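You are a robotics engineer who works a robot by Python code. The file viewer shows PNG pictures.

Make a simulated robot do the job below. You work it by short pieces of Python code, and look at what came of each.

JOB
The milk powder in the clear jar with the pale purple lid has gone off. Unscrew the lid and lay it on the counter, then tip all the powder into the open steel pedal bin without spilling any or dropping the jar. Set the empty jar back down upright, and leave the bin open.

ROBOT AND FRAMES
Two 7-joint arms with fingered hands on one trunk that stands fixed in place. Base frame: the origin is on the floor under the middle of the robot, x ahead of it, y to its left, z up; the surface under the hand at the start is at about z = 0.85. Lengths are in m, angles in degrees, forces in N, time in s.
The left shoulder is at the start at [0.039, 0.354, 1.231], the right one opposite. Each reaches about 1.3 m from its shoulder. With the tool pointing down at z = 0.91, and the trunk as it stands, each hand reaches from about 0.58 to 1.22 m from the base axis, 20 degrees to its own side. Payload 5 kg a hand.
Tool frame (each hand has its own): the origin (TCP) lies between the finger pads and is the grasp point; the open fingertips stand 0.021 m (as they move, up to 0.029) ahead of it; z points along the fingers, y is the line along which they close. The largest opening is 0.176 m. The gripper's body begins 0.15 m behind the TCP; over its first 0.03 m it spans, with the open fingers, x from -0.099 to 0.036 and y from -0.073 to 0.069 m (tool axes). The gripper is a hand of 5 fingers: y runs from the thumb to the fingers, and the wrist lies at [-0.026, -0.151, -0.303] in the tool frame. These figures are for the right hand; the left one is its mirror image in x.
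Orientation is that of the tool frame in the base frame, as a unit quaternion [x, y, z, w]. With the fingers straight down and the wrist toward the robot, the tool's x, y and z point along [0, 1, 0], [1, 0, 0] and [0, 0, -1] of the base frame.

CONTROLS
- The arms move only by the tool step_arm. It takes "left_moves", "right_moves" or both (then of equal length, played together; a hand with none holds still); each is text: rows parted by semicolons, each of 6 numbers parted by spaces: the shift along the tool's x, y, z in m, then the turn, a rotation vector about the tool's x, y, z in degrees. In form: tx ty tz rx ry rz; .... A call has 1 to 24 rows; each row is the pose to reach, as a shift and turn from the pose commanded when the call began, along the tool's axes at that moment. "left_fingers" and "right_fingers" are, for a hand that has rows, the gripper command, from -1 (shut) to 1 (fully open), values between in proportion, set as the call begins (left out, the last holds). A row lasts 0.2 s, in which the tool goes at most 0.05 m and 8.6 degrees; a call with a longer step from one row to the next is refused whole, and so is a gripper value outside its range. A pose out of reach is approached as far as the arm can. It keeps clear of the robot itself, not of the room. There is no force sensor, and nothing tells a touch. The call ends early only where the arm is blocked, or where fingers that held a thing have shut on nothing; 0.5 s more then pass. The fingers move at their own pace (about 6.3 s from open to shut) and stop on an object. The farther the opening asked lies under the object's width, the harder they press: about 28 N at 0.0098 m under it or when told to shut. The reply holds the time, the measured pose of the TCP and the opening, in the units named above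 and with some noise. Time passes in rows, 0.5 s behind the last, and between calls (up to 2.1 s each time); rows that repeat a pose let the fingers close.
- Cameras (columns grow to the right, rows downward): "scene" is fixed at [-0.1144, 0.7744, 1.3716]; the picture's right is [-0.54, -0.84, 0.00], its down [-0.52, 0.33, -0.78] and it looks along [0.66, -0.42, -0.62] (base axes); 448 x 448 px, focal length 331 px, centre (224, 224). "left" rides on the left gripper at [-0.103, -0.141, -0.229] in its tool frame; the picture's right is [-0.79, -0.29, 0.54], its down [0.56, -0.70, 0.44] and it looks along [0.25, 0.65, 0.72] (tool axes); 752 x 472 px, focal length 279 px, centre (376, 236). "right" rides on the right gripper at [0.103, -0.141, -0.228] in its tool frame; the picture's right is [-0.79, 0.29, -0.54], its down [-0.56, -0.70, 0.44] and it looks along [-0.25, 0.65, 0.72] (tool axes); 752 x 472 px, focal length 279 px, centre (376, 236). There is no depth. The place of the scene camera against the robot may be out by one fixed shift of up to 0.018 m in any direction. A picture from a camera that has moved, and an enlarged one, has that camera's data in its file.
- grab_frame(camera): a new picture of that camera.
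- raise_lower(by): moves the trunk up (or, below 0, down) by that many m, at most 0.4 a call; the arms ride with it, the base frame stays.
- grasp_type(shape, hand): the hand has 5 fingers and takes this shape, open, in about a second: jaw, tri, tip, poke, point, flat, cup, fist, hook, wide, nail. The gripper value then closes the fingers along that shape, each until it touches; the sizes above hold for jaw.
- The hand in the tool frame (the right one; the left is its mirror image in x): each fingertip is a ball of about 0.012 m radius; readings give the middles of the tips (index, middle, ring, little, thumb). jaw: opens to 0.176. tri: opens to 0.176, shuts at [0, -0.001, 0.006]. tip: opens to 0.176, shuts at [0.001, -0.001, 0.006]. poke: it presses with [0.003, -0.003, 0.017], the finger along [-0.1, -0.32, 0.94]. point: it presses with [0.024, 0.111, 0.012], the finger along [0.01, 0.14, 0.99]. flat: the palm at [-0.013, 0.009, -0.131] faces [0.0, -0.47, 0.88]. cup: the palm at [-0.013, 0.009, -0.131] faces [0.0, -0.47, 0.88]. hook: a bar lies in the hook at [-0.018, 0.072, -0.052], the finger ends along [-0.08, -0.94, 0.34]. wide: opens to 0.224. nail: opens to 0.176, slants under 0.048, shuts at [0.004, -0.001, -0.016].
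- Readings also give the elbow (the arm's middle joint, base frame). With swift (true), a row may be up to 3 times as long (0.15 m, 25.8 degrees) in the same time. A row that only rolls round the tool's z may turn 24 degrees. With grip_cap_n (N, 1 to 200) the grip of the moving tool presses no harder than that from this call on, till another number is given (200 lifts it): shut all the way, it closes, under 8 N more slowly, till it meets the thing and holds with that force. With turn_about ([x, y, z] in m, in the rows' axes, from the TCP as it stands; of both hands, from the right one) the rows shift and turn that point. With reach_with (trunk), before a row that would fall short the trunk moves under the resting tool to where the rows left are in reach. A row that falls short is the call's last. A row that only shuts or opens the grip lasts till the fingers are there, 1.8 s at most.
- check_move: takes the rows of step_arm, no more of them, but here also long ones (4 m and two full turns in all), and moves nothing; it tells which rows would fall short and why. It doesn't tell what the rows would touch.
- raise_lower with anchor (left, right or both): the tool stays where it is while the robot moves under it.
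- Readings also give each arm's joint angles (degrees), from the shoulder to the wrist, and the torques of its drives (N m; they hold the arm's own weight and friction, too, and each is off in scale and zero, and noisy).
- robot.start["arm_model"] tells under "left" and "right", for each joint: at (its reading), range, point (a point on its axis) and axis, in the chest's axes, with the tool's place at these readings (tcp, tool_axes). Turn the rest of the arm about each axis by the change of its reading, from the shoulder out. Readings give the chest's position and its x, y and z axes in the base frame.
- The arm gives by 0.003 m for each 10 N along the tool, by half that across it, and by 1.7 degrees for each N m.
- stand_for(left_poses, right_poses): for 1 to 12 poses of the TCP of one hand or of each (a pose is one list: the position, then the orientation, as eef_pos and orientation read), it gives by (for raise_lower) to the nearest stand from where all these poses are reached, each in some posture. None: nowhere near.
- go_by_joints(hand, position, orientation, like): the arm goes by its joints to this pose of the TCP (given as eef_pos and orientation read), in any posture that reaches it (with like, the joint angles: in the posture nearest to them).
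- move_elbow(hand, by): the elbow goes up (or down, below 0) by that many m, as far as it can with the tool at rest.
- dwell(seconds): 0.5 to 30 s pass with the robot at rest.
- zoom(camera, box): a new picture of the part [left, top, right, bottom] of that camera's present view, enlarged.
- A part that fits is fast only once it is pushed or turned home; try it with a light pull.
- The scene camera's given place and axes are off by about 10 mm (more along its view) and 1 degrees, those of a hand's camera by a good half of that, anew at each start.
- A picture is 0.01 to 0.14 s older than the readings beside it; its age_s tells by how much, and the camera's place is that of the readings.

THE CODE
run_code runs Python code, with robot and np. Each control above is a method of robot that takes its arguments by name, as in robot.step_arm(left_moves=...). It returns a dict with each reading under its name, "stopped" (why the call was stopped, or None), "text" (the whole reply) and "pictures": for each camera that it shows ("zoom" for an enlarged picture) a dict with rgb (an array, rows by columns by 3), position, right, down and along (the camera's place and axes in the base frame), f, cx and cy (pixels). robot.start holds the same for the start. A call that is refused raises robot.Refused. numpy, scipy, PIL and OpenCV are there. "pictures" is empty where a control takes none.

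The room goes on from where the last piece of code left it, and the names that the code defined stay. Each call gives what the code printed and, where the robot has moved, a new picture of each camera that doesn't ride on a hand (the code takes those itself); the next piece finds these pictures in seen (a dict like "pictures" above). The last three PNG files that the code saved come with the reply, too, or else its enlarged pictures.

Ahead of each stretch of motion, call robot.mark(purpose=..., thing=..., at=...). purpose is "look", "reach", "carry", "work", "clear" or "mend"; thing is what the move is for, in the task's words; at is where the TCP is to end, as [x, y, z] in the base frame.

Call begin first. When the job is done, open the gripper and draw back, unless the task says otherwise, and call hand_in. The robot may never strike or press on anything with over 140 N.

Request:
begin()

```text
The code runs in /workdir/runs/start0.
time: 0.0
left_eef_pos: [0.6211, 0.6748, 1.0863]
left_orientation: [0.706, 0.708, 0.0, -0.001]
left_width: 0.176
left_shape: jaw
left_fingertips: [[-0.0113, 0.1003, 0.0061], [0.0192, 0.0998, 0.0078], [0.0476, 0.101, 0.0007], [0.0753, 0.0979, -0.032], [-0.0003, -0.101, 0.0042]]
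left_joint angles: [24.9, 68.9, 16.7, 117.4, 71.2, -97.9, 20.0]
left_joint torques: [26.18, 62.08, 21.22, 6.27, -2.3, 3.77, -0.02]
left_elbow: [0.1329, 0.8232, 1.0842]
right_eef_pos: [0.7648, 0.0175, 1.1519]
right_orientation: [0.707, 0.707, 0.0, 0.0]
right_width: 0.1758
right_shape: jaw
right_fingertips: [[0.0108, 0.1, 0.0063], [-0.0196, 0.0995, 0.0074], [-0.0484, 0.1009, -0.0003], [-0.0746, 0.0982, -0.032], [-0.0001, -0.1011, 0.0038]]
right_joint angles: [86.8, 5.9, -52.7, 96.9, 42.5, -116.8, 63.3]
right_joint torques: [73.27, 1.51, 29.33, 6.23, -4.43, 2.78, -0.58]
right_elbow: [0.5344, -0.3774, 1.1904]
trunk travel left (down, up): [-0.391, 0.41]
chest position: [0.0371, -0.0007, 1.2318]
chest axes: [[0.996, -0.0003, -0.0895], [0.0002, 1.0, -0.0002], [0.0895, 0.0001, 0.996]]
at 0 s; pictures: scene
```

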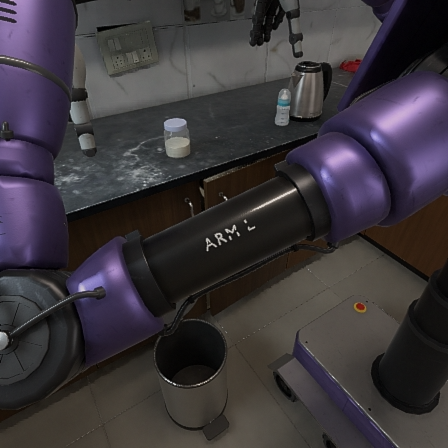

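```python
from PIL import Image
import json
print(robot.start.keys())
print(robot.start['arm_model'])
def save(p,name,scale=1):
    im=Image.fromarray(np.asarray(p['rgb']).astype(np.uint8))
    if scale!=1: im=im.resize((int(im.width*scale),int(im.height*scale)),Image.LANCZOS)
    im.save(name)
def meta(p): return {k:(np.round(v,4).tolist() if not isinstance(v,str) else v) for k,v in p.items() if k!='rgb'}
P0={}
for c in ['scene','left','right']:
    r=robot.grab_frame(camera=c)
    P0[c]=r['pictures'][c]
    print(c,meta(P0[c]))
    save(P0[c],c+'0.png',2)
```

```text
dict_keys(['stopped', 'text', 'time', 'left_eef_pos', 'left_orientation', 'left_width', 'left_shape', 'left_fingertips', 'left_joint angles', 'left_joint torques', 'left_elbow', 'right_eef_pos', 'right_orientation', 'right_width', 'right_shape', 'right_fingertips', 'right_joint angles', 'right_joint torques', 'right_elbow', 'trunk travel left (down, up)', 'chest position', 'chest axes', 'pictures', 'arm_model'])
{'left': {'at': [24.93, 68.95, 16.7, 117.45, 71.2, -97.87, 19.97], 'range': [[-66.0, 170.0], [-23.0, 147.0], [-147.0, 147.0], [2.0, 144.0], [-164.0, 164.0], [-115.0, 115.0], [-172.0, 172.0]], 'point': [[0.0023, 0.2682, -0.0006], [0.0023, 0.3539, -0.0006], [0.0257, 0.4937, -0.049], [0.1076, 0.8236, -0.1379], [0.2124, 0.8059, -0.0292], [0.3973, 0.6997, 0.2004], [0.4347, 0.6999, 0.1601]], 'axis': [[0.0, -1.0, -0.0002], [0.9007, -0.0001, 0.4345], [-0.1561, -0.9333, 0.3234], [0.6472, -0.344, -0.6803], [-0.5902, 0.3387, -0.7328], [-0.2482, -0.9399, -0.2345], [-0.6801, -0.0034, 0.7331]], 'slides': [False, False, False, False, False, False, False], 'tcp': [0.5782, 0.6746, -0.0854], 'tool_axes': [[-0.0024, 1.0, 0.0024], [0.9948, 0.0021, 0.102], [0.102, 0.0026, -0.9948]]}, 'right': {'at': [86.81, 5.9, -52.66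, 96.92, 42.52, -116.84, 63.34], 'range': [[-66.0, 170.0], [-23.0, 147.0], [-147.0, 147.0], [2.0, 144.0], [-164.0, 164.0], [-115.0, 115.0], [-172.0, 172.0]], 'point': [[0.0023, -0.2686, -0.0007], [0.0023, -0.3543, -0.0007], [0.1511, -0.3697, -0.0069], [0.5024, -0.3766, 0.0009], [0.537, -0.2592, 0.0911], [0.5327, -0.0094, 0.2801], [0.5702, -0.0094, 0.2399]], 'axis': [[0.0, -1.0, -0.0002], [-0.0413, 0.0002, -0.9991], [0.9939, -0.1028, -0.0411], [-0.0295, -0.6034, 0.7969], [-0.0139, 0.7974, 0.6033], [0.6537, -0.4493, 0.6089], [0.6813, -0.0006, -0.732]], 'slides': [False, False, False, False, False, False, False], 'tcp': [0.714, 0.0167, -0.0053], 'tool_axes': [[0.0009, 1.0, 0.0], [0.9946, -0.0009, 0.1036], [0.1036, -0.0001, -0.9946]]}}
scene {'position': [-0.1144, 0.7744, 1.3716], 'right': [-0.537, -0.8436, 0.0], 'down': [-0.523, 0.3329, -0.7846], 'along': [0.6619, -0.4213, -0.62], 'f': 331.2, 'cx': 224.0, 'cy': 224.0, 'age_s': 0.075}
left {'position': [0.4805, 0.5708, 1.3137], 'right': [-0.2869, -0.7897, -0.5422], 'down': [-0.7047, 0.5574, -0.439], 'along': [0.6489, 0.2561, -0.7164], 'f': 278.8, 'cx': 376.0, 'cy': 236.0, 'age_s': 0.021}
right {'position': [0.6247, 0.1202, 1.3815], 'right': [0.2854, -0.7925, 0.539], 'down': [-0.7044, -0.5549, -0.4428], 'along': [0.6499, -0.2532, -0.7165], 'f': 278.8, 'cx': 376.0, 'cy': 236.0, 'age_s': 0.051}
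at 0 s; pictures: scene0.png, left0.png, right0.png
```

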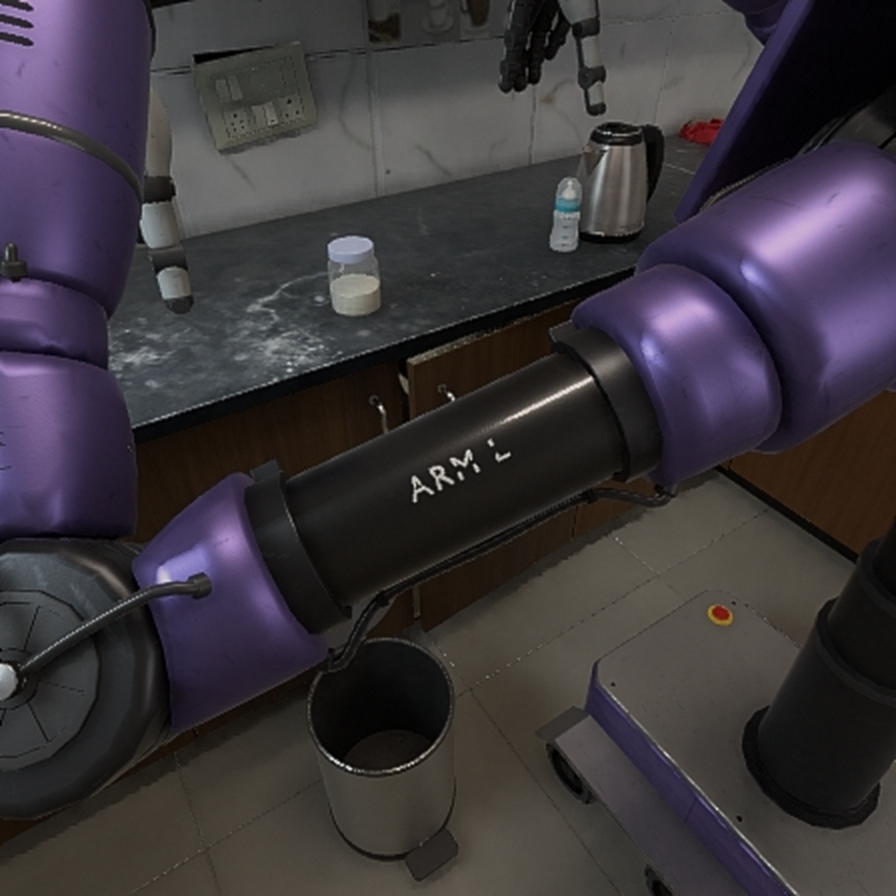

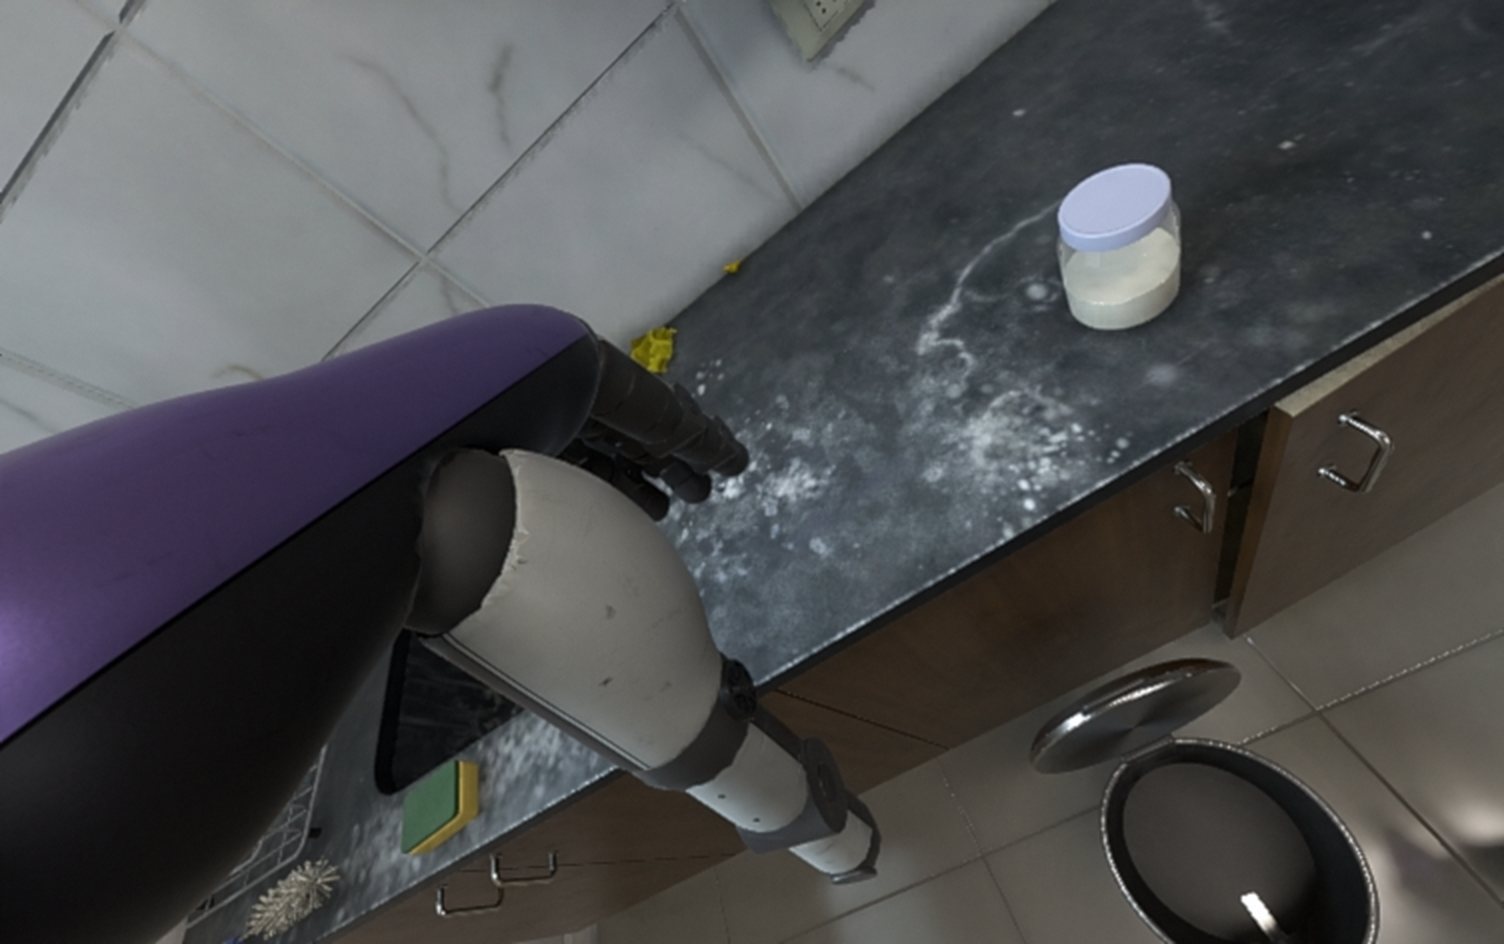

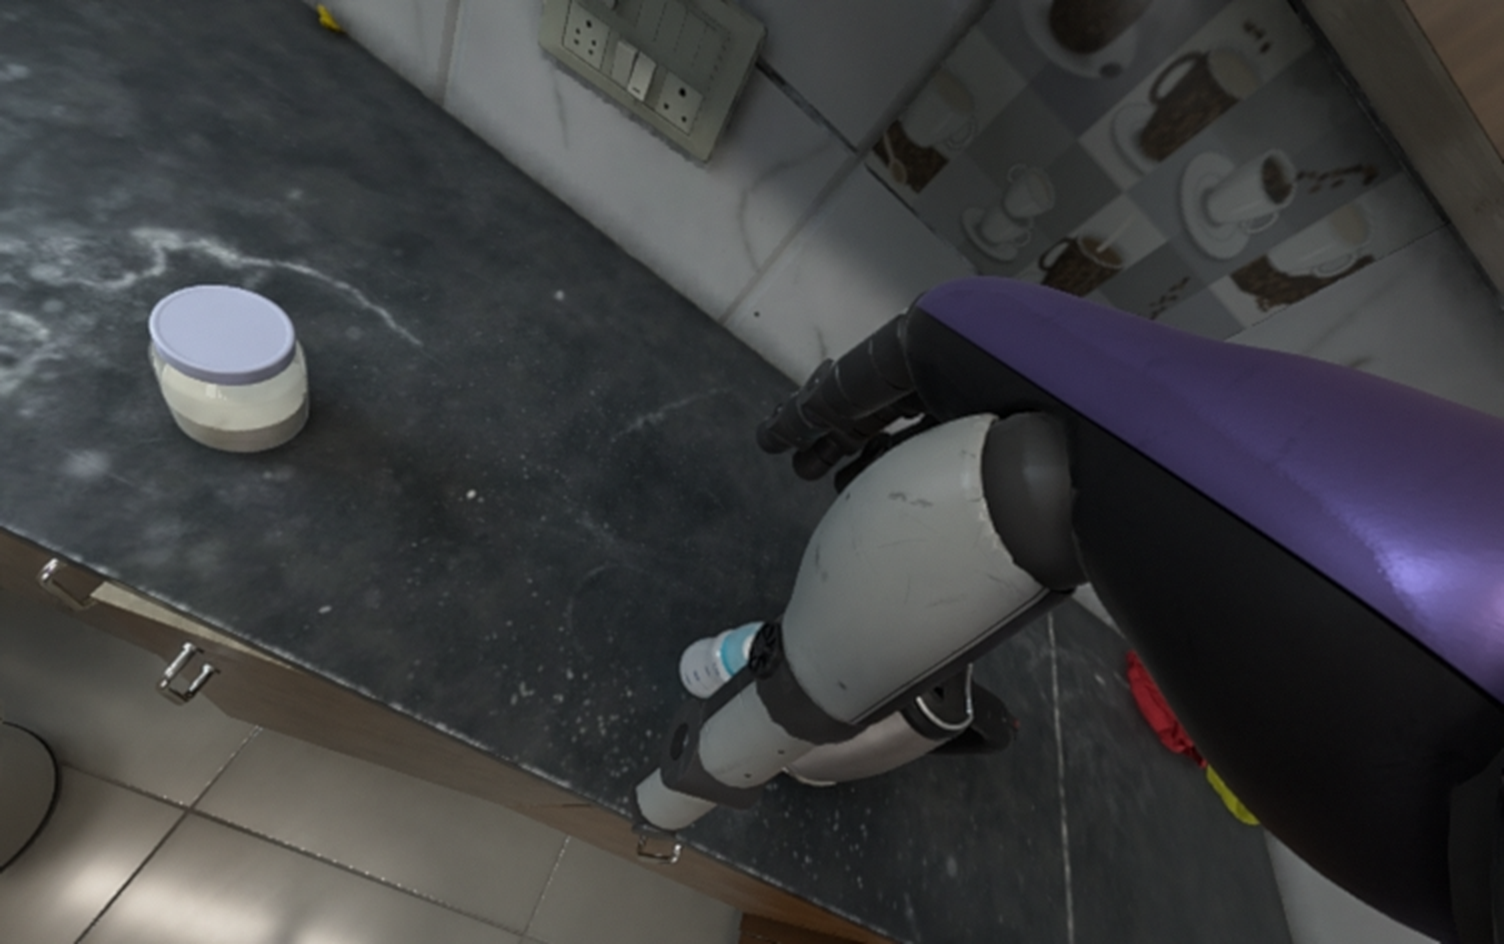

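```python
Z={}
for c,b in [('scene',[140,100,215,175]),('left',[505,70,615,180]),('right',[60,130,170,240])]:
    r=robot.zoom(camera=c,box=b)
    Z[c]=r['pictures']['zoom']; print(c,meta(Z[c]),Z[c]['rgb'].shape)
    save(Z[c],'z_'+c+'.png')
```

```text
scene {'position': [-0.1144, 0.7744, 1.3716], 'right': [-0.537, -0.8436, 0.0], 'down': [-0.523, 0.3329, -0.7846], 'along': [0.6619, -0.4213, -0.62], 'f': 1978.2, 'cx': 501.8, 'cy': 740.7, 'age_s': 0.075} (448, 448, 3)
left {'position': [0.4805, 0.5708, 1.3137], 'right': [-0.2869, -0.7897, -0.5422], 'down': [-0.7047, 0.5574, -0.439], 'along': [0.6489, 0.2561, -0.7164], 'f': 1196.3, 'cx': -413.5, 'cy': 712.3, 'age_s': 0.021} (472, 752, 3)
right {'position': [0.6247, 0.1202, 1.3815], 'right': [0.2854, -0.7925, 0.539], 'down': [-0.7044, -0.5549, -0.4428], 'along': [0.6499, -0.2532, -0.7165], 'f': 1196.3, 'cx': 1495.9, 'cy': 454.8, 'age_s': 0.051} (472, 752, 3)
at 0 s; pictures: z_scene.png, z_left.png, z_right.png
```

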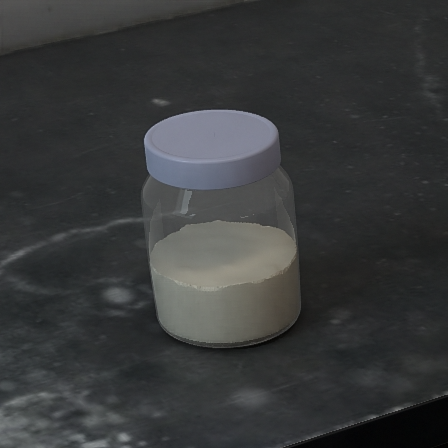

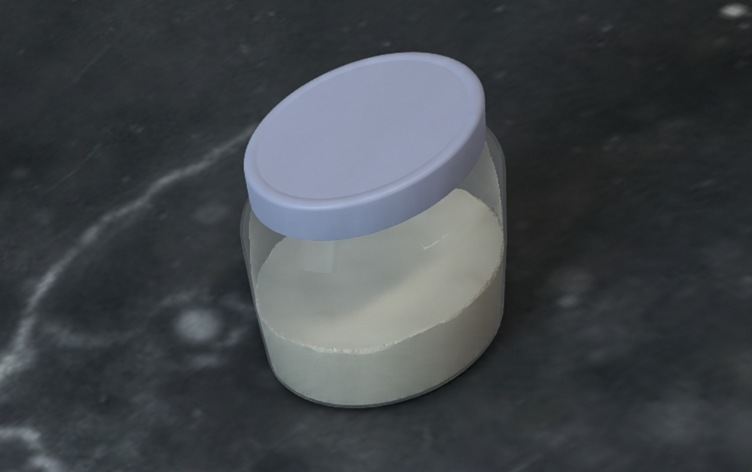

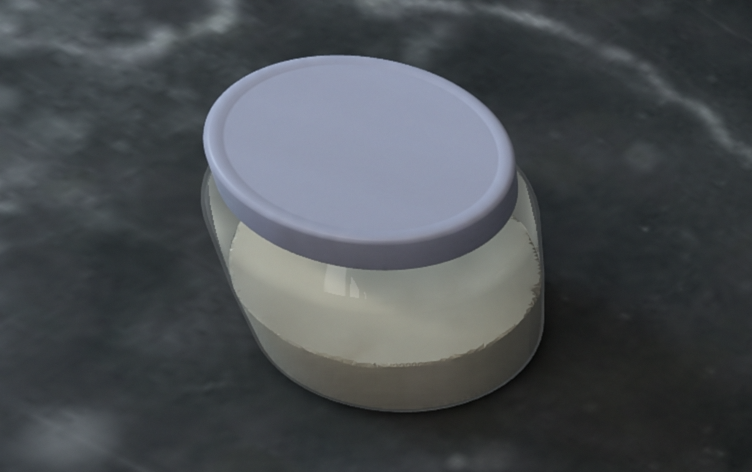

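```python
from scipy.optimize import least_squares
from scipy.spatial.transform import Rotation as Rot
import cv2
def ray(p,u,v):
    d=np.array(p['along'])+np.array(p['right'])*(u-p['cx'])/p['f']+np.array(p['down'])*(v-p['cy'])/p['f']
    return np.array(p['position']),d/np.linalg.norm(d)
def onz(p,u,v,z):
    o,d=ray(p,u,v); return o+d*(z-o[2])/d[2]
def proj(p,X):
    X=np.atleast_2d(X)-np.array(p['position'])
    z=X@np.array(p['along'])
    return np.stack([p['cx']+p['f']*(X@np.array(p['right']))/z,p['cy']+p['f']*(X@np.array(p['down']))/z],1)
def tri(obs):
    A=np.zeros((3,3));b=np.zeros(3)
    rs=[ray(*o) for o in obs]
    for o,d in rs:
        M=np.eye(3)-np.outer(d,d);A+=M;b+=M@o
    X=np.linalg.solve(A,b)
    return X,[np.linalg.norm(np.cross(X-o,d)) for o,d in rs]
print(tri([(Z['left'],365,126),(Z['right'],360,146)]))
print(tri([(Z['left'],365,126),(Z['right'],360,146),(Z['scene'],212,135)]))
print(tri([(Z['left'],365,126),(Z['scene'],212,135)]))
# spots on counter
print('spot',tri([(P0['left'],1286/2,146/2),(P0['right'],471/2,494/2)]))
print('spot',tri([(P0['left'],1019/2,113/2),(P0['right'],560/2,295/2)]))
print('spot',tri([(P0['left'],1426/2,235/2),(P0['right'],325/2,609/2)]))
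print('spot',tri([(P0['left'],1161/2,374/2),(P0['right'],88/2,464/2)]))
def circfit(pts):
    pts=np.array(pts)[:,:2]
    r=least_squares(lambda q:np.linalg.norm(pts-q[:2],axis=1)-q[2],[*pts.mean(0),0.04])
    return np.round(r.x,4),np.round(np.abs(r.fun).max(),4)
lidL=[(244,165),(258,125),(300,87),(360,59),(415,52),(460,62),(484,92),(470,135),(420,175),(360,199),(305,207),(262,196)]
lidR=[(204,135),(220,96),(270,64),(335,55),(410,66),(480,102),(515,155),(500,200),(450,231),(385,241),(300,227),(235,190)]
lidS=[(145,140),(165,119),(215,110),(262,117),(278,132),(260,152),(210,162),(165,157)]
for z in [0.95,0.955,0.96,0.965,0.97,0.975]:
    print(z,[circfit([onz(Z[c],u,v,z) for u,v in l]) for c,l in [('left',lidL),('right',lidR),('scene',lidS)]])
bL=[(272,369),(295,394),(350,408),(410,398),(460,373),(495,338)]
bR=[(272,362),(320,395),(400,412),(470,401),(520,372),(542,335)]
bS=[(159,323),(180,341),(225,348),(270,339),(299,315)]
for z in [0.85,0.855]:
    print(z,[circfit([onz(Z[c],u,v,z) for u,v in l]) for c,l in [('left',bL),('right',bR),('scene',bS)]])
for c,b in [('scene',[140,305,250,445]),('left',[500,310,720,472])]:
    r=robot.zoom(camera=c,box=b)
    Z['b'+c]=r['pictures']['zoom']; print(c,meta(Z['b'+c]))
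    save(Z['b'+c],'zb_'+c+'.png',2)
```

```text
(array([0.82310321, 0.35378639, 0.96561756]), [np.float64(0.01032147528610303), np.float64(0.010321475286102902)])
(array([0.82244074, 0.35500491, 0.97085109]), [np.float64(0.013170912604124925), np.float64(0.008006246326385948), np.float64(0.005897613214990124)])
(array([0.78319524, 0.37401557, 0.99353608]), [np.float64(0.002050642147189131), np.float64(0.0020506421471892613)])
spot (array([0.86374502, 0.1815554 , 0.85352038]), [np.float64(0.01139052021201719), np.float64(0.01139052021201721)])
spot (array([1.14136127, 0.24946   , 0.85528949]), [np.float64(0.013786485752885465), np.float64(0.013786485752885503)])
spot (array([0.72452813, 0.20931223, 0.85441664]), [np.float64(0.010366259510578967), np.float64(0.010366259510579087)])
spot (array([0.73926863, 0.3866069 , 0.85652027]), [np.float64(0.010037321079577563), np.float64(0.010037321079577501)])
0.95 [(array([0.8255, 0.3467, 0.0354]), np.float64(0.0011)), (array([0.8435, 0.3677, 0.0367]), np.float64(0.0005)), (array([0.8852, 0.3312, 0.0379]), np.float64(0.001))]
0.955 [(array([0.8207, 0.3497, 0.035 ]), np.float64(0.0011)), (array([0.8409, 0.3649, 0.0363]), np.float64(0.0005)), (array([0.8734, 0.3365, 0.0375]), np.float64(0.001))]
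0.96 [(array([0.816 , 0.3528, 0.0345]), np.float64(0.0011)), (array([0.8384, 0.362 , 0.0358]), np.float64(0.0005)), (array([0.8615, 0.3418, 0.037 ]), np.float64(0.001))]
0.965 [(array([0.8113, 0.3559, 0.034 ]), np.float64(0.0011)), (array([0.8359, 0.3591, 0.0354]), np.float64(0.0005)), (array([0.8496, 0.347 , 0.0366]), np.float64(0.001))]
0.97 [(array([0.8065, 0.359 , 0.0335]), np.float64(0.0011)), (array([0.8333, 0.3563, 0.035 ]), np.float64(0.0005)), (array([0.8378, 0.3523, 0.0361]), np.float64(0.001))]
0.975 [(array([0.8018, 0.3621, 0.033 ]), np.float64(0.0011)), (array([0.8308, 0.3534, 0.0346]), np.float64(0.0005)), (array([0.8259, 0.3575, 0.0357]), np.float64(0.0009))]
0.85 [(array([0.8211, 0.3488, 0.0408]), np.float64(0.0003)), (array([0.8412, 0.365 , 0.0412]), np.float64(0.0002)), (array([0.8663, 0.3392, 0.0408]), np.float64(0.0005))]
0.855 [(array([0.8174, 0.3512, 0.0404]), np.float64(0.0003)), (array([0.8392, 0.3627, 0.0408]), np.float64(0.0002)), (array([0.8569, 0.3434, 0.0404]), np.float64(0.0005))]
scene {'position': [-0.1144, 0.7744, 1.3716], 'right': [-0.537, -0.8436, 0.0], 'down': [-0.523, 0.3329, -0.7846], 'along': [0.6619, -0.4213, -0.62], 'f': 1059.7, 'cx': 316.8, 'cy': -259.2, 'age_s': 0.075}
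left {'position': [0.4805, 0.5708, 1.3137], 'right': [-0.2869, -0.7897, -0.5422], 'down': [-0.7047, 0.5574, -0.439], 'along': [0.6489, 0.2561, -0.7164], 'f': 812.3, 'cx': -305.8, 'cy': -215.6, 'age_s': 0.021}
at 0 s; pictures: zb_scene.png, zb_left.png
```

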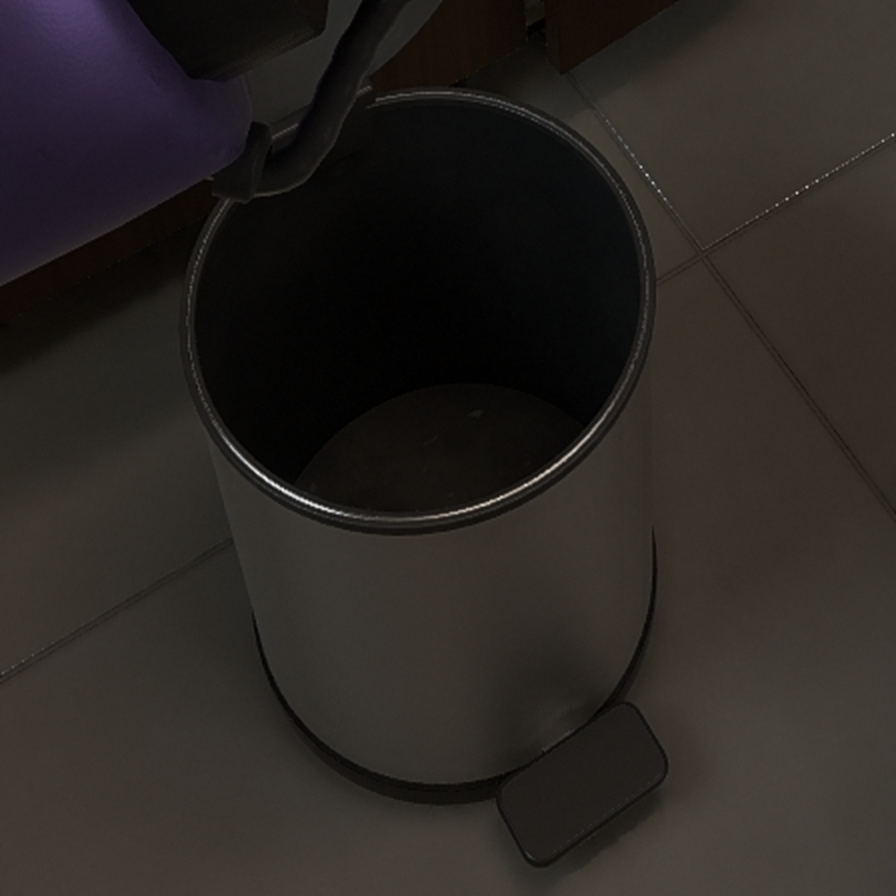

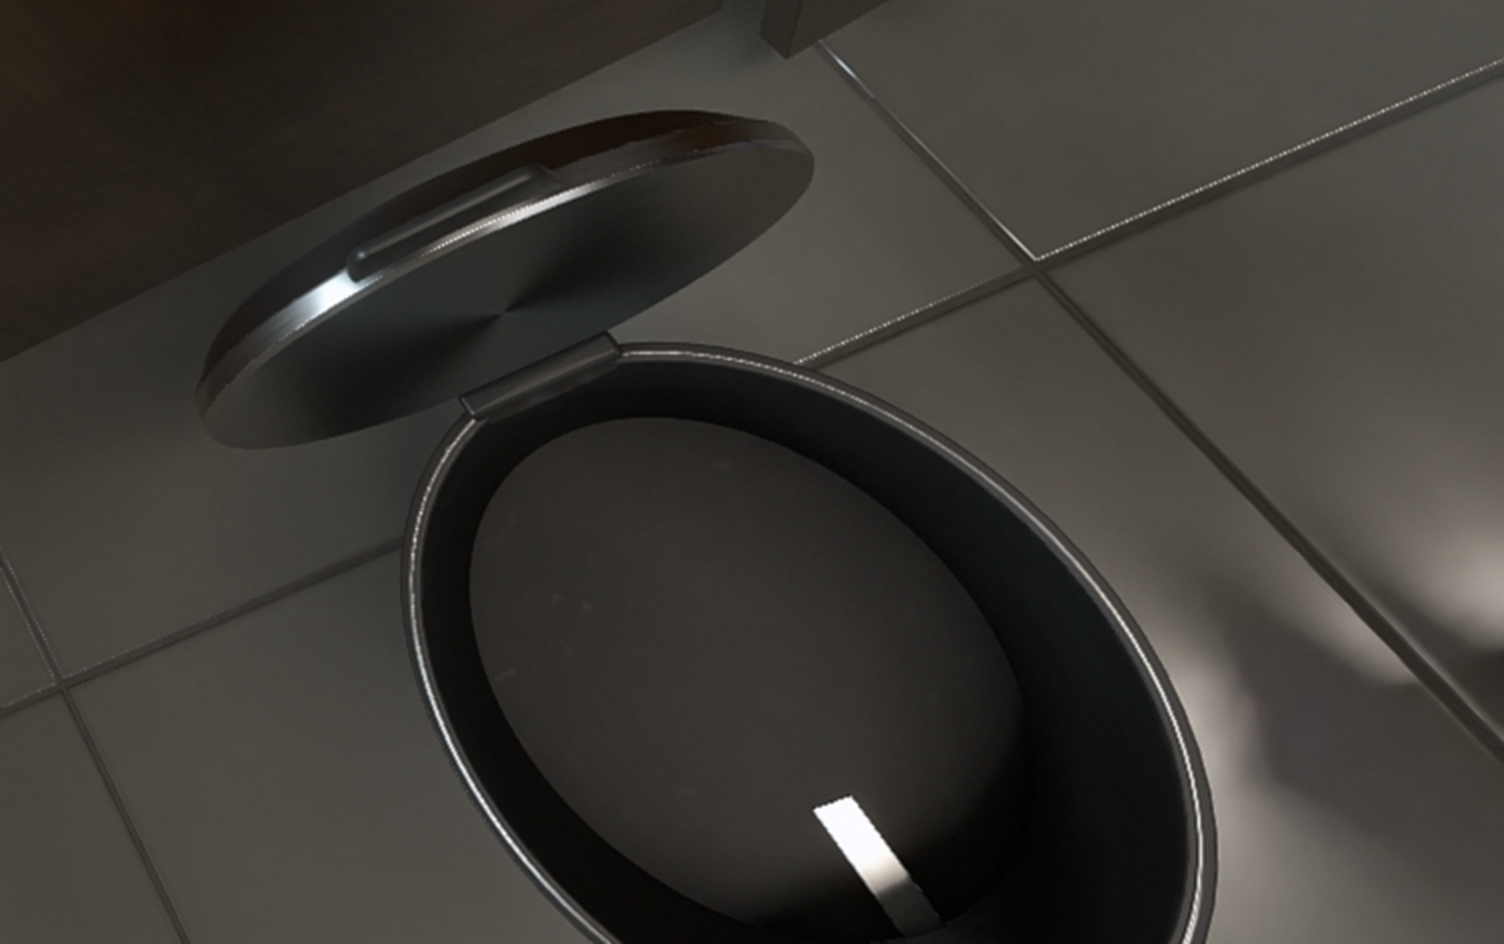

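```python
rimS=[(190,320),(205,240),(420,95),(520,110),(600,170),(645,260),(630,380),(560,470),(420,523),(300,500),(220,430)]
rimL=[(415,560),(440,460),(660,352),(800,378),(950,455),(1100,575),(1185,740),(1203,860),(440,730),(510,850),(580,920)]
for z in [0.25,0.28,0.3,0.32,0.35,0.38,0.4]:
    print(z,[circfit([onz(Z[c],u/2,v/2,z) for u,v in l]) for c,l in [('bscene',rimS),('bleft',rimL)]])
baseS=[(255,640),(280,710),(340,775),(440,805),(490,800),(635,680),(657,590)]
print(circfit([onz(Z['bscene'],u/2,v/2,0) for u,v in baseS]))
inL=[(470,580),(510,470),(650,417),(800,455),(950,570),(1025,720),(500,720),(600,840),(750,922)]
print(circfit([onz(Z['bleft'],u/2,v/2,0.01) for u,v in inL]))
print('tile',onz(Z['bscene'],703/2,254/2,0),onz(Z['bleft'],1037/2,265/2,0),onz(P0['right'],190/2,808/2,0))
print('edge L',[np.round(onz(P0['left'],u/2,v/2,0.85),3) for u,v in [(1500,252),(1200,430),(770,678),(330,935)]])
print('edge R',[np.round(onz(P0['right'],u/2,v/2,0.85),3) for u,v in [(0,527),(300,668),(600,802),(900,940)]])
print('edge S',[np.round(onz(P0['scene'],u/2,v/2,0.85),3) for u,v in [(140,428),(400,345),(630,268)]])
print('wall L',[np.round(onz(P0['left'],u/2,v/2,0.85),3) for u,v in [(1055,0),(800,210),(620,345)]])
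print('wall R',[np.round(onz(P0['right'],u/2,v/2,0.85),3) for u,v in [(310,0),(445,105),(725,325)]])
print('bottle',onz(P0['scene'],564/2,245/2,0.85),onz(P0['right'],703/2,668/2,0.85),'kettle',onz(P0['scene'],610/2,230/2,0.85))
print('door corner',tri([(P0['left'],1291/2,415/2),(P0['right'],93/2,596/2),(P0['scene'],408/2,363/2)]))
print('handle',tri([(P0['left'],1385/2,440/2),(P0['right'],165/2,685/2)]))
print('base', [np.round(onz(P0['scene'],u/2,v/2,z),3) for u,v,z in [(597,662,0.3),(715,590,0.3),(537,733,0.15),(570,795,0.0)]])
```

```text
0.25 [(array([0.5151, 0.5195, 0.1322]), np.float64(0.0022)), (array([0.4243, 0.5497, 0.1331]), np.float64(0.0032))]
0.28 [(array([0.4983, 0.5263, 0.1286]), np.float64(0.0021)), (array([0.4259, 0.5503, 0.1293]), np.float64(0.0031))]
0.3 [(array([0.4871, 0.5308, 0.1263]), np.float64(0.0021)), (array([0.4269, 0.5507, 0.1268]), np.float64(0.0031))]
0.32 [(array([0.4758, 0.5354, 0.1239]), np.float64(0.002)), (array([0.428 , 0.551 , 0.1243]), np.float64(0.003))]
0.35 [(array([0.459 , 0.5422, 0.1204]), np.float64(0.002)), (array([0.4296, 0.5516, 0.1205]), np.float64(0.0029))]
0.38 [(array([0.4422, 0.549 , 0.1168]), np.float64(0.0019)), (array([0.4311, 0.5522, 0.1168]), np.float64(0.0028))]
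0.4 [(array([0.4309, 0.5535, 0.1145]), np.float64(0.0019)), (array([0.4322, 0.5526, 0.1143]), np.float64(0.0028))]
(array([0.4665, 0.5369, 0.1265]), np.float64(0.0005))
(array([0.4259, 0.5532, 0.1193]), np.float64(0.002))
tile [0.5725225  0.27841092 0.        ] [0.53086504 0.29410556 0.        ] [0.56840099 0.31131122 0.        ]
edge L [array([0.678, 0.197, 0.85 ]), array([0.676, 0.397, 0.85 ]), array([0.677, 0.797, 0.85 ]), array([0.675, 1.481, 0.85 ])]
edge R [array([0.695, 0.392, 0.85 ]), array([0.694, 0.199, 0.85 ]), array([ 0.698, -0.052,  0.85 ]), array([ 0.7  , -0.402,  0.85 ])]
edge S [array([0.697, 0.74 , 0.85 ]), array([0.705, 0.343, 0.85 ]), array([ 0.727, -0.179,  0.85 ])]
wall L [array([1.271, 0.103, 0.85 ]), array([1.276, 0.509, 0.85 ]), array([1.314, 0.871, 0.85 ])]
wall R [array([1.33 , 0.704, 0.85 ]), array([1.329, 0.524, 0.85 ]), array([1.323, 0.062, 0.85 ])]
bottle [ 0.88625105 -0.14779941  0.85      ] [ 0.84274143 -0.09864479  0.85      ] kettle [ 0.898703   -0.28841969  0.85      ]
door corner (array([0.67693974, 0.33839473, 0.82362016]), [np.float64(0.013735302771303705), np.float64(0.008249154480911432), np.float64(0.008027240146963968)])
handle (array([0.64987218, 0.27922535, 0.74265088]), [np.float64(0.0105897818340883), np.float64(0.010589781834088053)])
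base [array([0.342, 0.157, 0.3  ]), array([ 0.339, -0.164,  0.3  ]), array([0.351, 0.275, 0.15 ]), array([0.27 , 0.239, 0.   ])]
at 0 s; pictures: none, as the robot has not moved
```

```python
AM=robot.start['arm_model']
S=robot.start
def chest(r):
    return np.array(r['chest position']),np.array(r['chest axes']).T
def fk(hand,q,ch):
    m=AM[hand]; R=np.eye(3); t=np.zeros(3); pts=[];axs=[]
    for i in range(7):
        a=np.array(m['axis'][i]);a=a/np.linalg.norm(a);p=np.array(m['point'][i])
        pts.append(R@p+t);axs.append(R@a)
        Ri=Rot.from_rotvec(a*np.radians(q[i]-m['at'][i])).as_matrix()
        t=t+R@(p-Ri@p);R=R@Ri
    P=R@np.array(m['tcp'])+t; T=R@np.array(m['tool_axes']).T
    c,C=ch
    return C@P+c,C@T,np.array(pts)@C.T+c,np.array(axs)@C.T
for h in ['left','right']:
    P,T,pts,axs=fk(h,S[h+'_joint angles'],chest(S))
    print(h,P.round(4),S[h+'_eef_pos']);print(T.round(3));print(pts.round(3))
    print('upper',np.linalg.norm(pts[3]-pts[1]),'fore',np.linalg.norm(pts[5]-pts[3]))
def hires(cam,k=3):
    # mosaic of enlarged pictures -> one sharp picture
    W,H=(448,448) if cam=='scene' else (752,472)
    base=robot.grab_frame(camera=cam)['pictures'][cam]
    out=np.zeros((H*k,W*k,3),np.uint8)
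    F=base['f']*k;CX=base['cx']*k;CY=base['cy']*k
    for i in range(k):
        for j in range(k):
            b=[int(np.floor(W*j/k)),int(np.floor(H*i/k)),int(np.ceil(W*(j+1)/k)),int(np.ceil(H*(i+1)/k))]
            z=robot.zoom(camera=cam,box=b)['pictures']['zoom']
            s=F/z['f']
            M=np.array([[s,0,CX-0.5-s*(z['cx']-0.5)],[0,s,CY-0.5-s*(z['cy']-0.5)]])
            w=cv2.warpAffine(np.asarray(z['rgb']).astype(np.uint8),M,(W*k,H*k),flags=cv2.INTER_LINEAR,borderMode=cv2.BORDER_REPLICATE)
            out[H*i:H*(i+1),W*j:W*(j+1)]=w[H*i:H*(i+1),W*j:W*(j+1)]
    p=dict(base);p.update(rgb=out,f=F,cx=CX,cy=CY,cam=cam)
    return p
import time
t0=time.time()
H0={c:hires(c,2) for c in ['scene','left','right']}
print(time.time()-t0)
r=robot.zoom(camera='scene',box=[235,0,315,80]);save(r['pictures']['zoom'],'rh.png',2)
save(H0['scene'],'hs.png')
```

```text
left [0.6055 0.6738 1.0942] [0.6211, 0.6748, 1.0863]
[[-0.003  1.     0.011]
 [ 1.     0.003  0.001]
 [ 0.001  0.011 -1.   ]]
[[0.039 0.267 1.231]
 [0.039 0.353 1.231]
 [0.058 0.493 1.18 ]
 [0.132 0.823 1.084]
 [0.246 0.805 1.183]
 [0.451 0.699 1.395]
 [0.485 0.699 1.352]]
upper 0.5005602744551358 fore 0.46232253098161025
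right [0.748  0.0159 1.1622] [0.7648, 0.0175, 1.1519]
[[ 0.001  1.     0.014]
 [ 1.    -0.001 -0.001]
 [-0.001  0.014 -1.   ]]
[[ 0.039 -0.269  1.231]
 [ 0.039 -0.355  1.231]
 [ 0.187 -0.37   1.211]
 [ 0.537 -0.377  1.188]
 [ 0.58  -0.26   1.274]
 [ 0.593 -0.01   1.463]
 [ 0.627 -0.01   1.419]]
upper 0.5006079329157157 fore 0.46226629372866374
26.402685403823853
at 0 s; pictures: rh.png, hs.png
```

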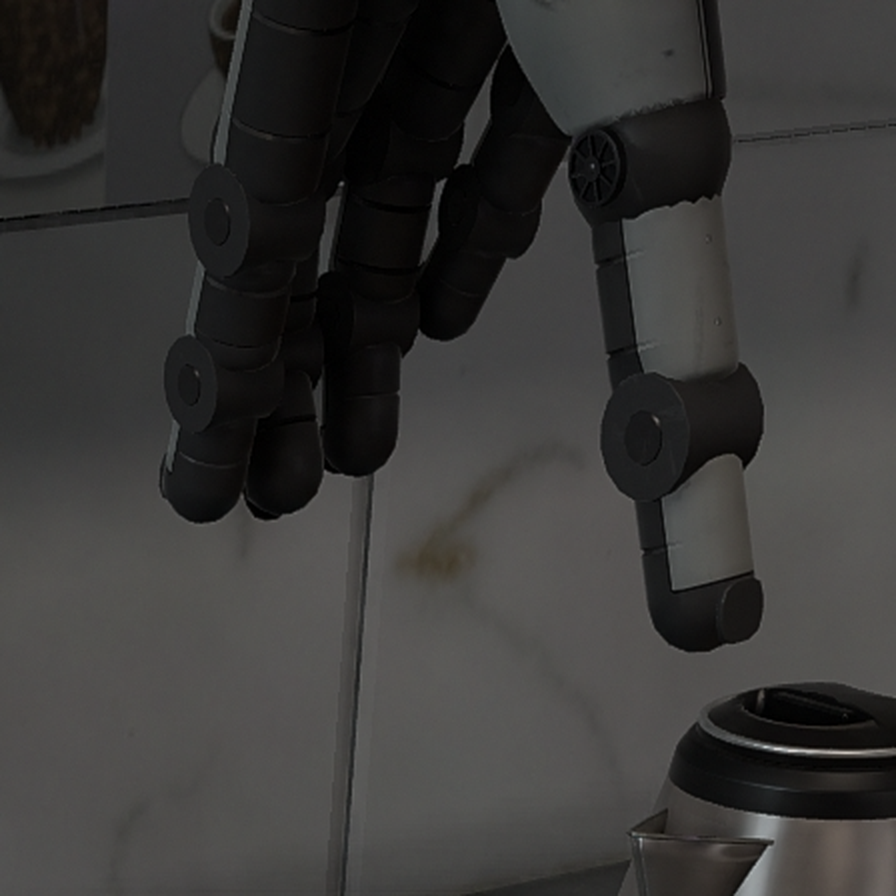

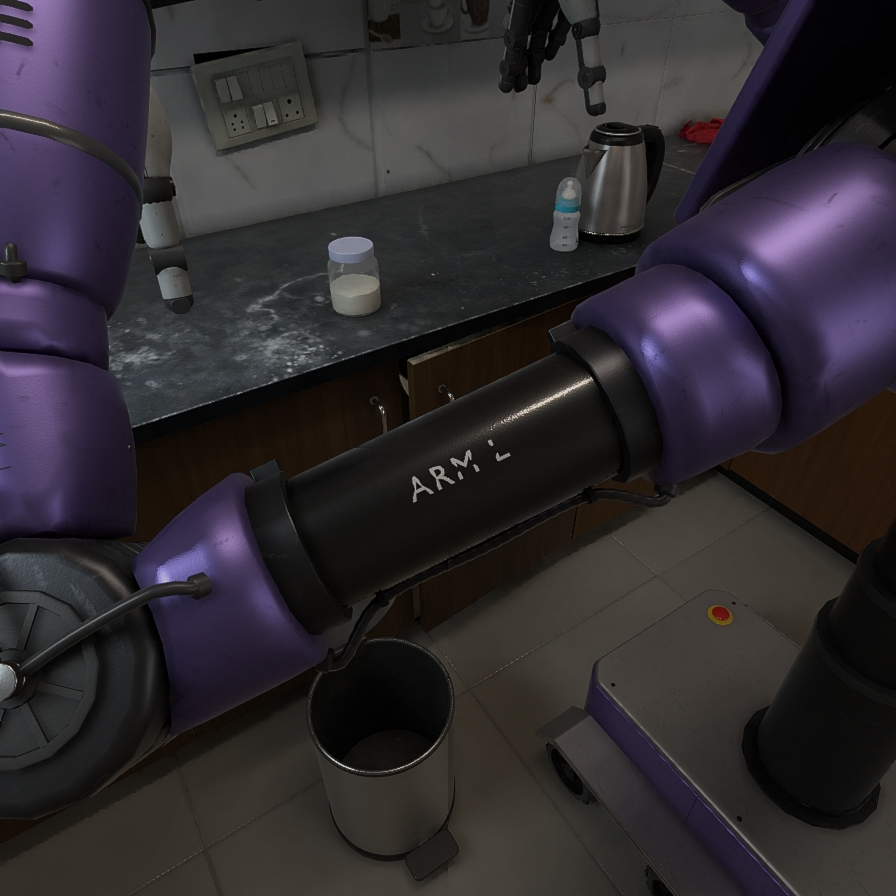

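```python
r=robot.grab_frame(camera='scene');print(r['text'])
def pose(r,h): return np.array(r[h+'_eef_pos']),Rot.from_quat(r[h+'_orientation']).as_matrix()
def tips(r,h):
    P,T=pose(r,h);return np.array(r[h+'_fingertips'])@T.T+P
zr=robot.zoom(camera='scene',box=[235,0,315,80])['pictures']['zoom']
print(proj(zr,tips(S,'right'))*2)
print(proj(H0['scene'],tips(S,'left')))
print(proj(H0['left'],tips(S,'left')))
print(proj(H0['right'],tips(S,'right')))
def ortho(p,z=0.85,xr=(0.66,1.34),yr=(-0.3,1.0),res=0.001):
    xs=np.arange(xr[1],xr[0],-res);ys=np.arange(yr[1],yr[0],-res)
    X,Y=np.meshgrid(xs,ys,indexing='ij')
    W=np.stack([X.ravel(),Y.ravel(),np.full(X.size,z)],1)
    uv=proj(p,W)-0.5
    uv[(W-np.array(p['position']))@np.array(p['along'])<0.01]=-100
    uv=uv.reshape(*X.shape,2).astype(np.float32)
    return cv2.remap(np.asarray(p['rgb']).astype(np.uint8),uv[...,0],uv[...,1],cv2.INTER_LINEAR)
for c in H0: Image.fromarray(np.clip(ortho(H0[c])*1.8,0,255).astype(np.uint8)).save('o_'+c+'.png')
```

```text
taken
[[225.23281345 547.03658162]
 [307.26776911 540.26918154]
 [381.78305829 500.79331225]
 [464.94253665 374.85214513]
 [718.75750304 664.4666429 ]]
[[146.30482117 239.92719047]
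 [119.60061648 246.75880709]
 [ 91.16562586 245.44656915]
 [ 54.33117806 222.17276249]
 [183.47337847 305.35566679]]
[[726.54165009 447.34254325]
 [691.11796314 476.34365576]
 [650.27248468 494.78377646]
 [581.44825916 501.32199621]
 [835.04211594 807.98225511]]
[[774.73923841 450.110098  ]
 [810.75107915 478.30910767]
 [852.8080117  496.24751594]
 [918.64535383 501.44057839]
 [667.30891536 811.04399796]]
at 0 s; pictures: o_scene.png, o_left.png, o_right.png
```

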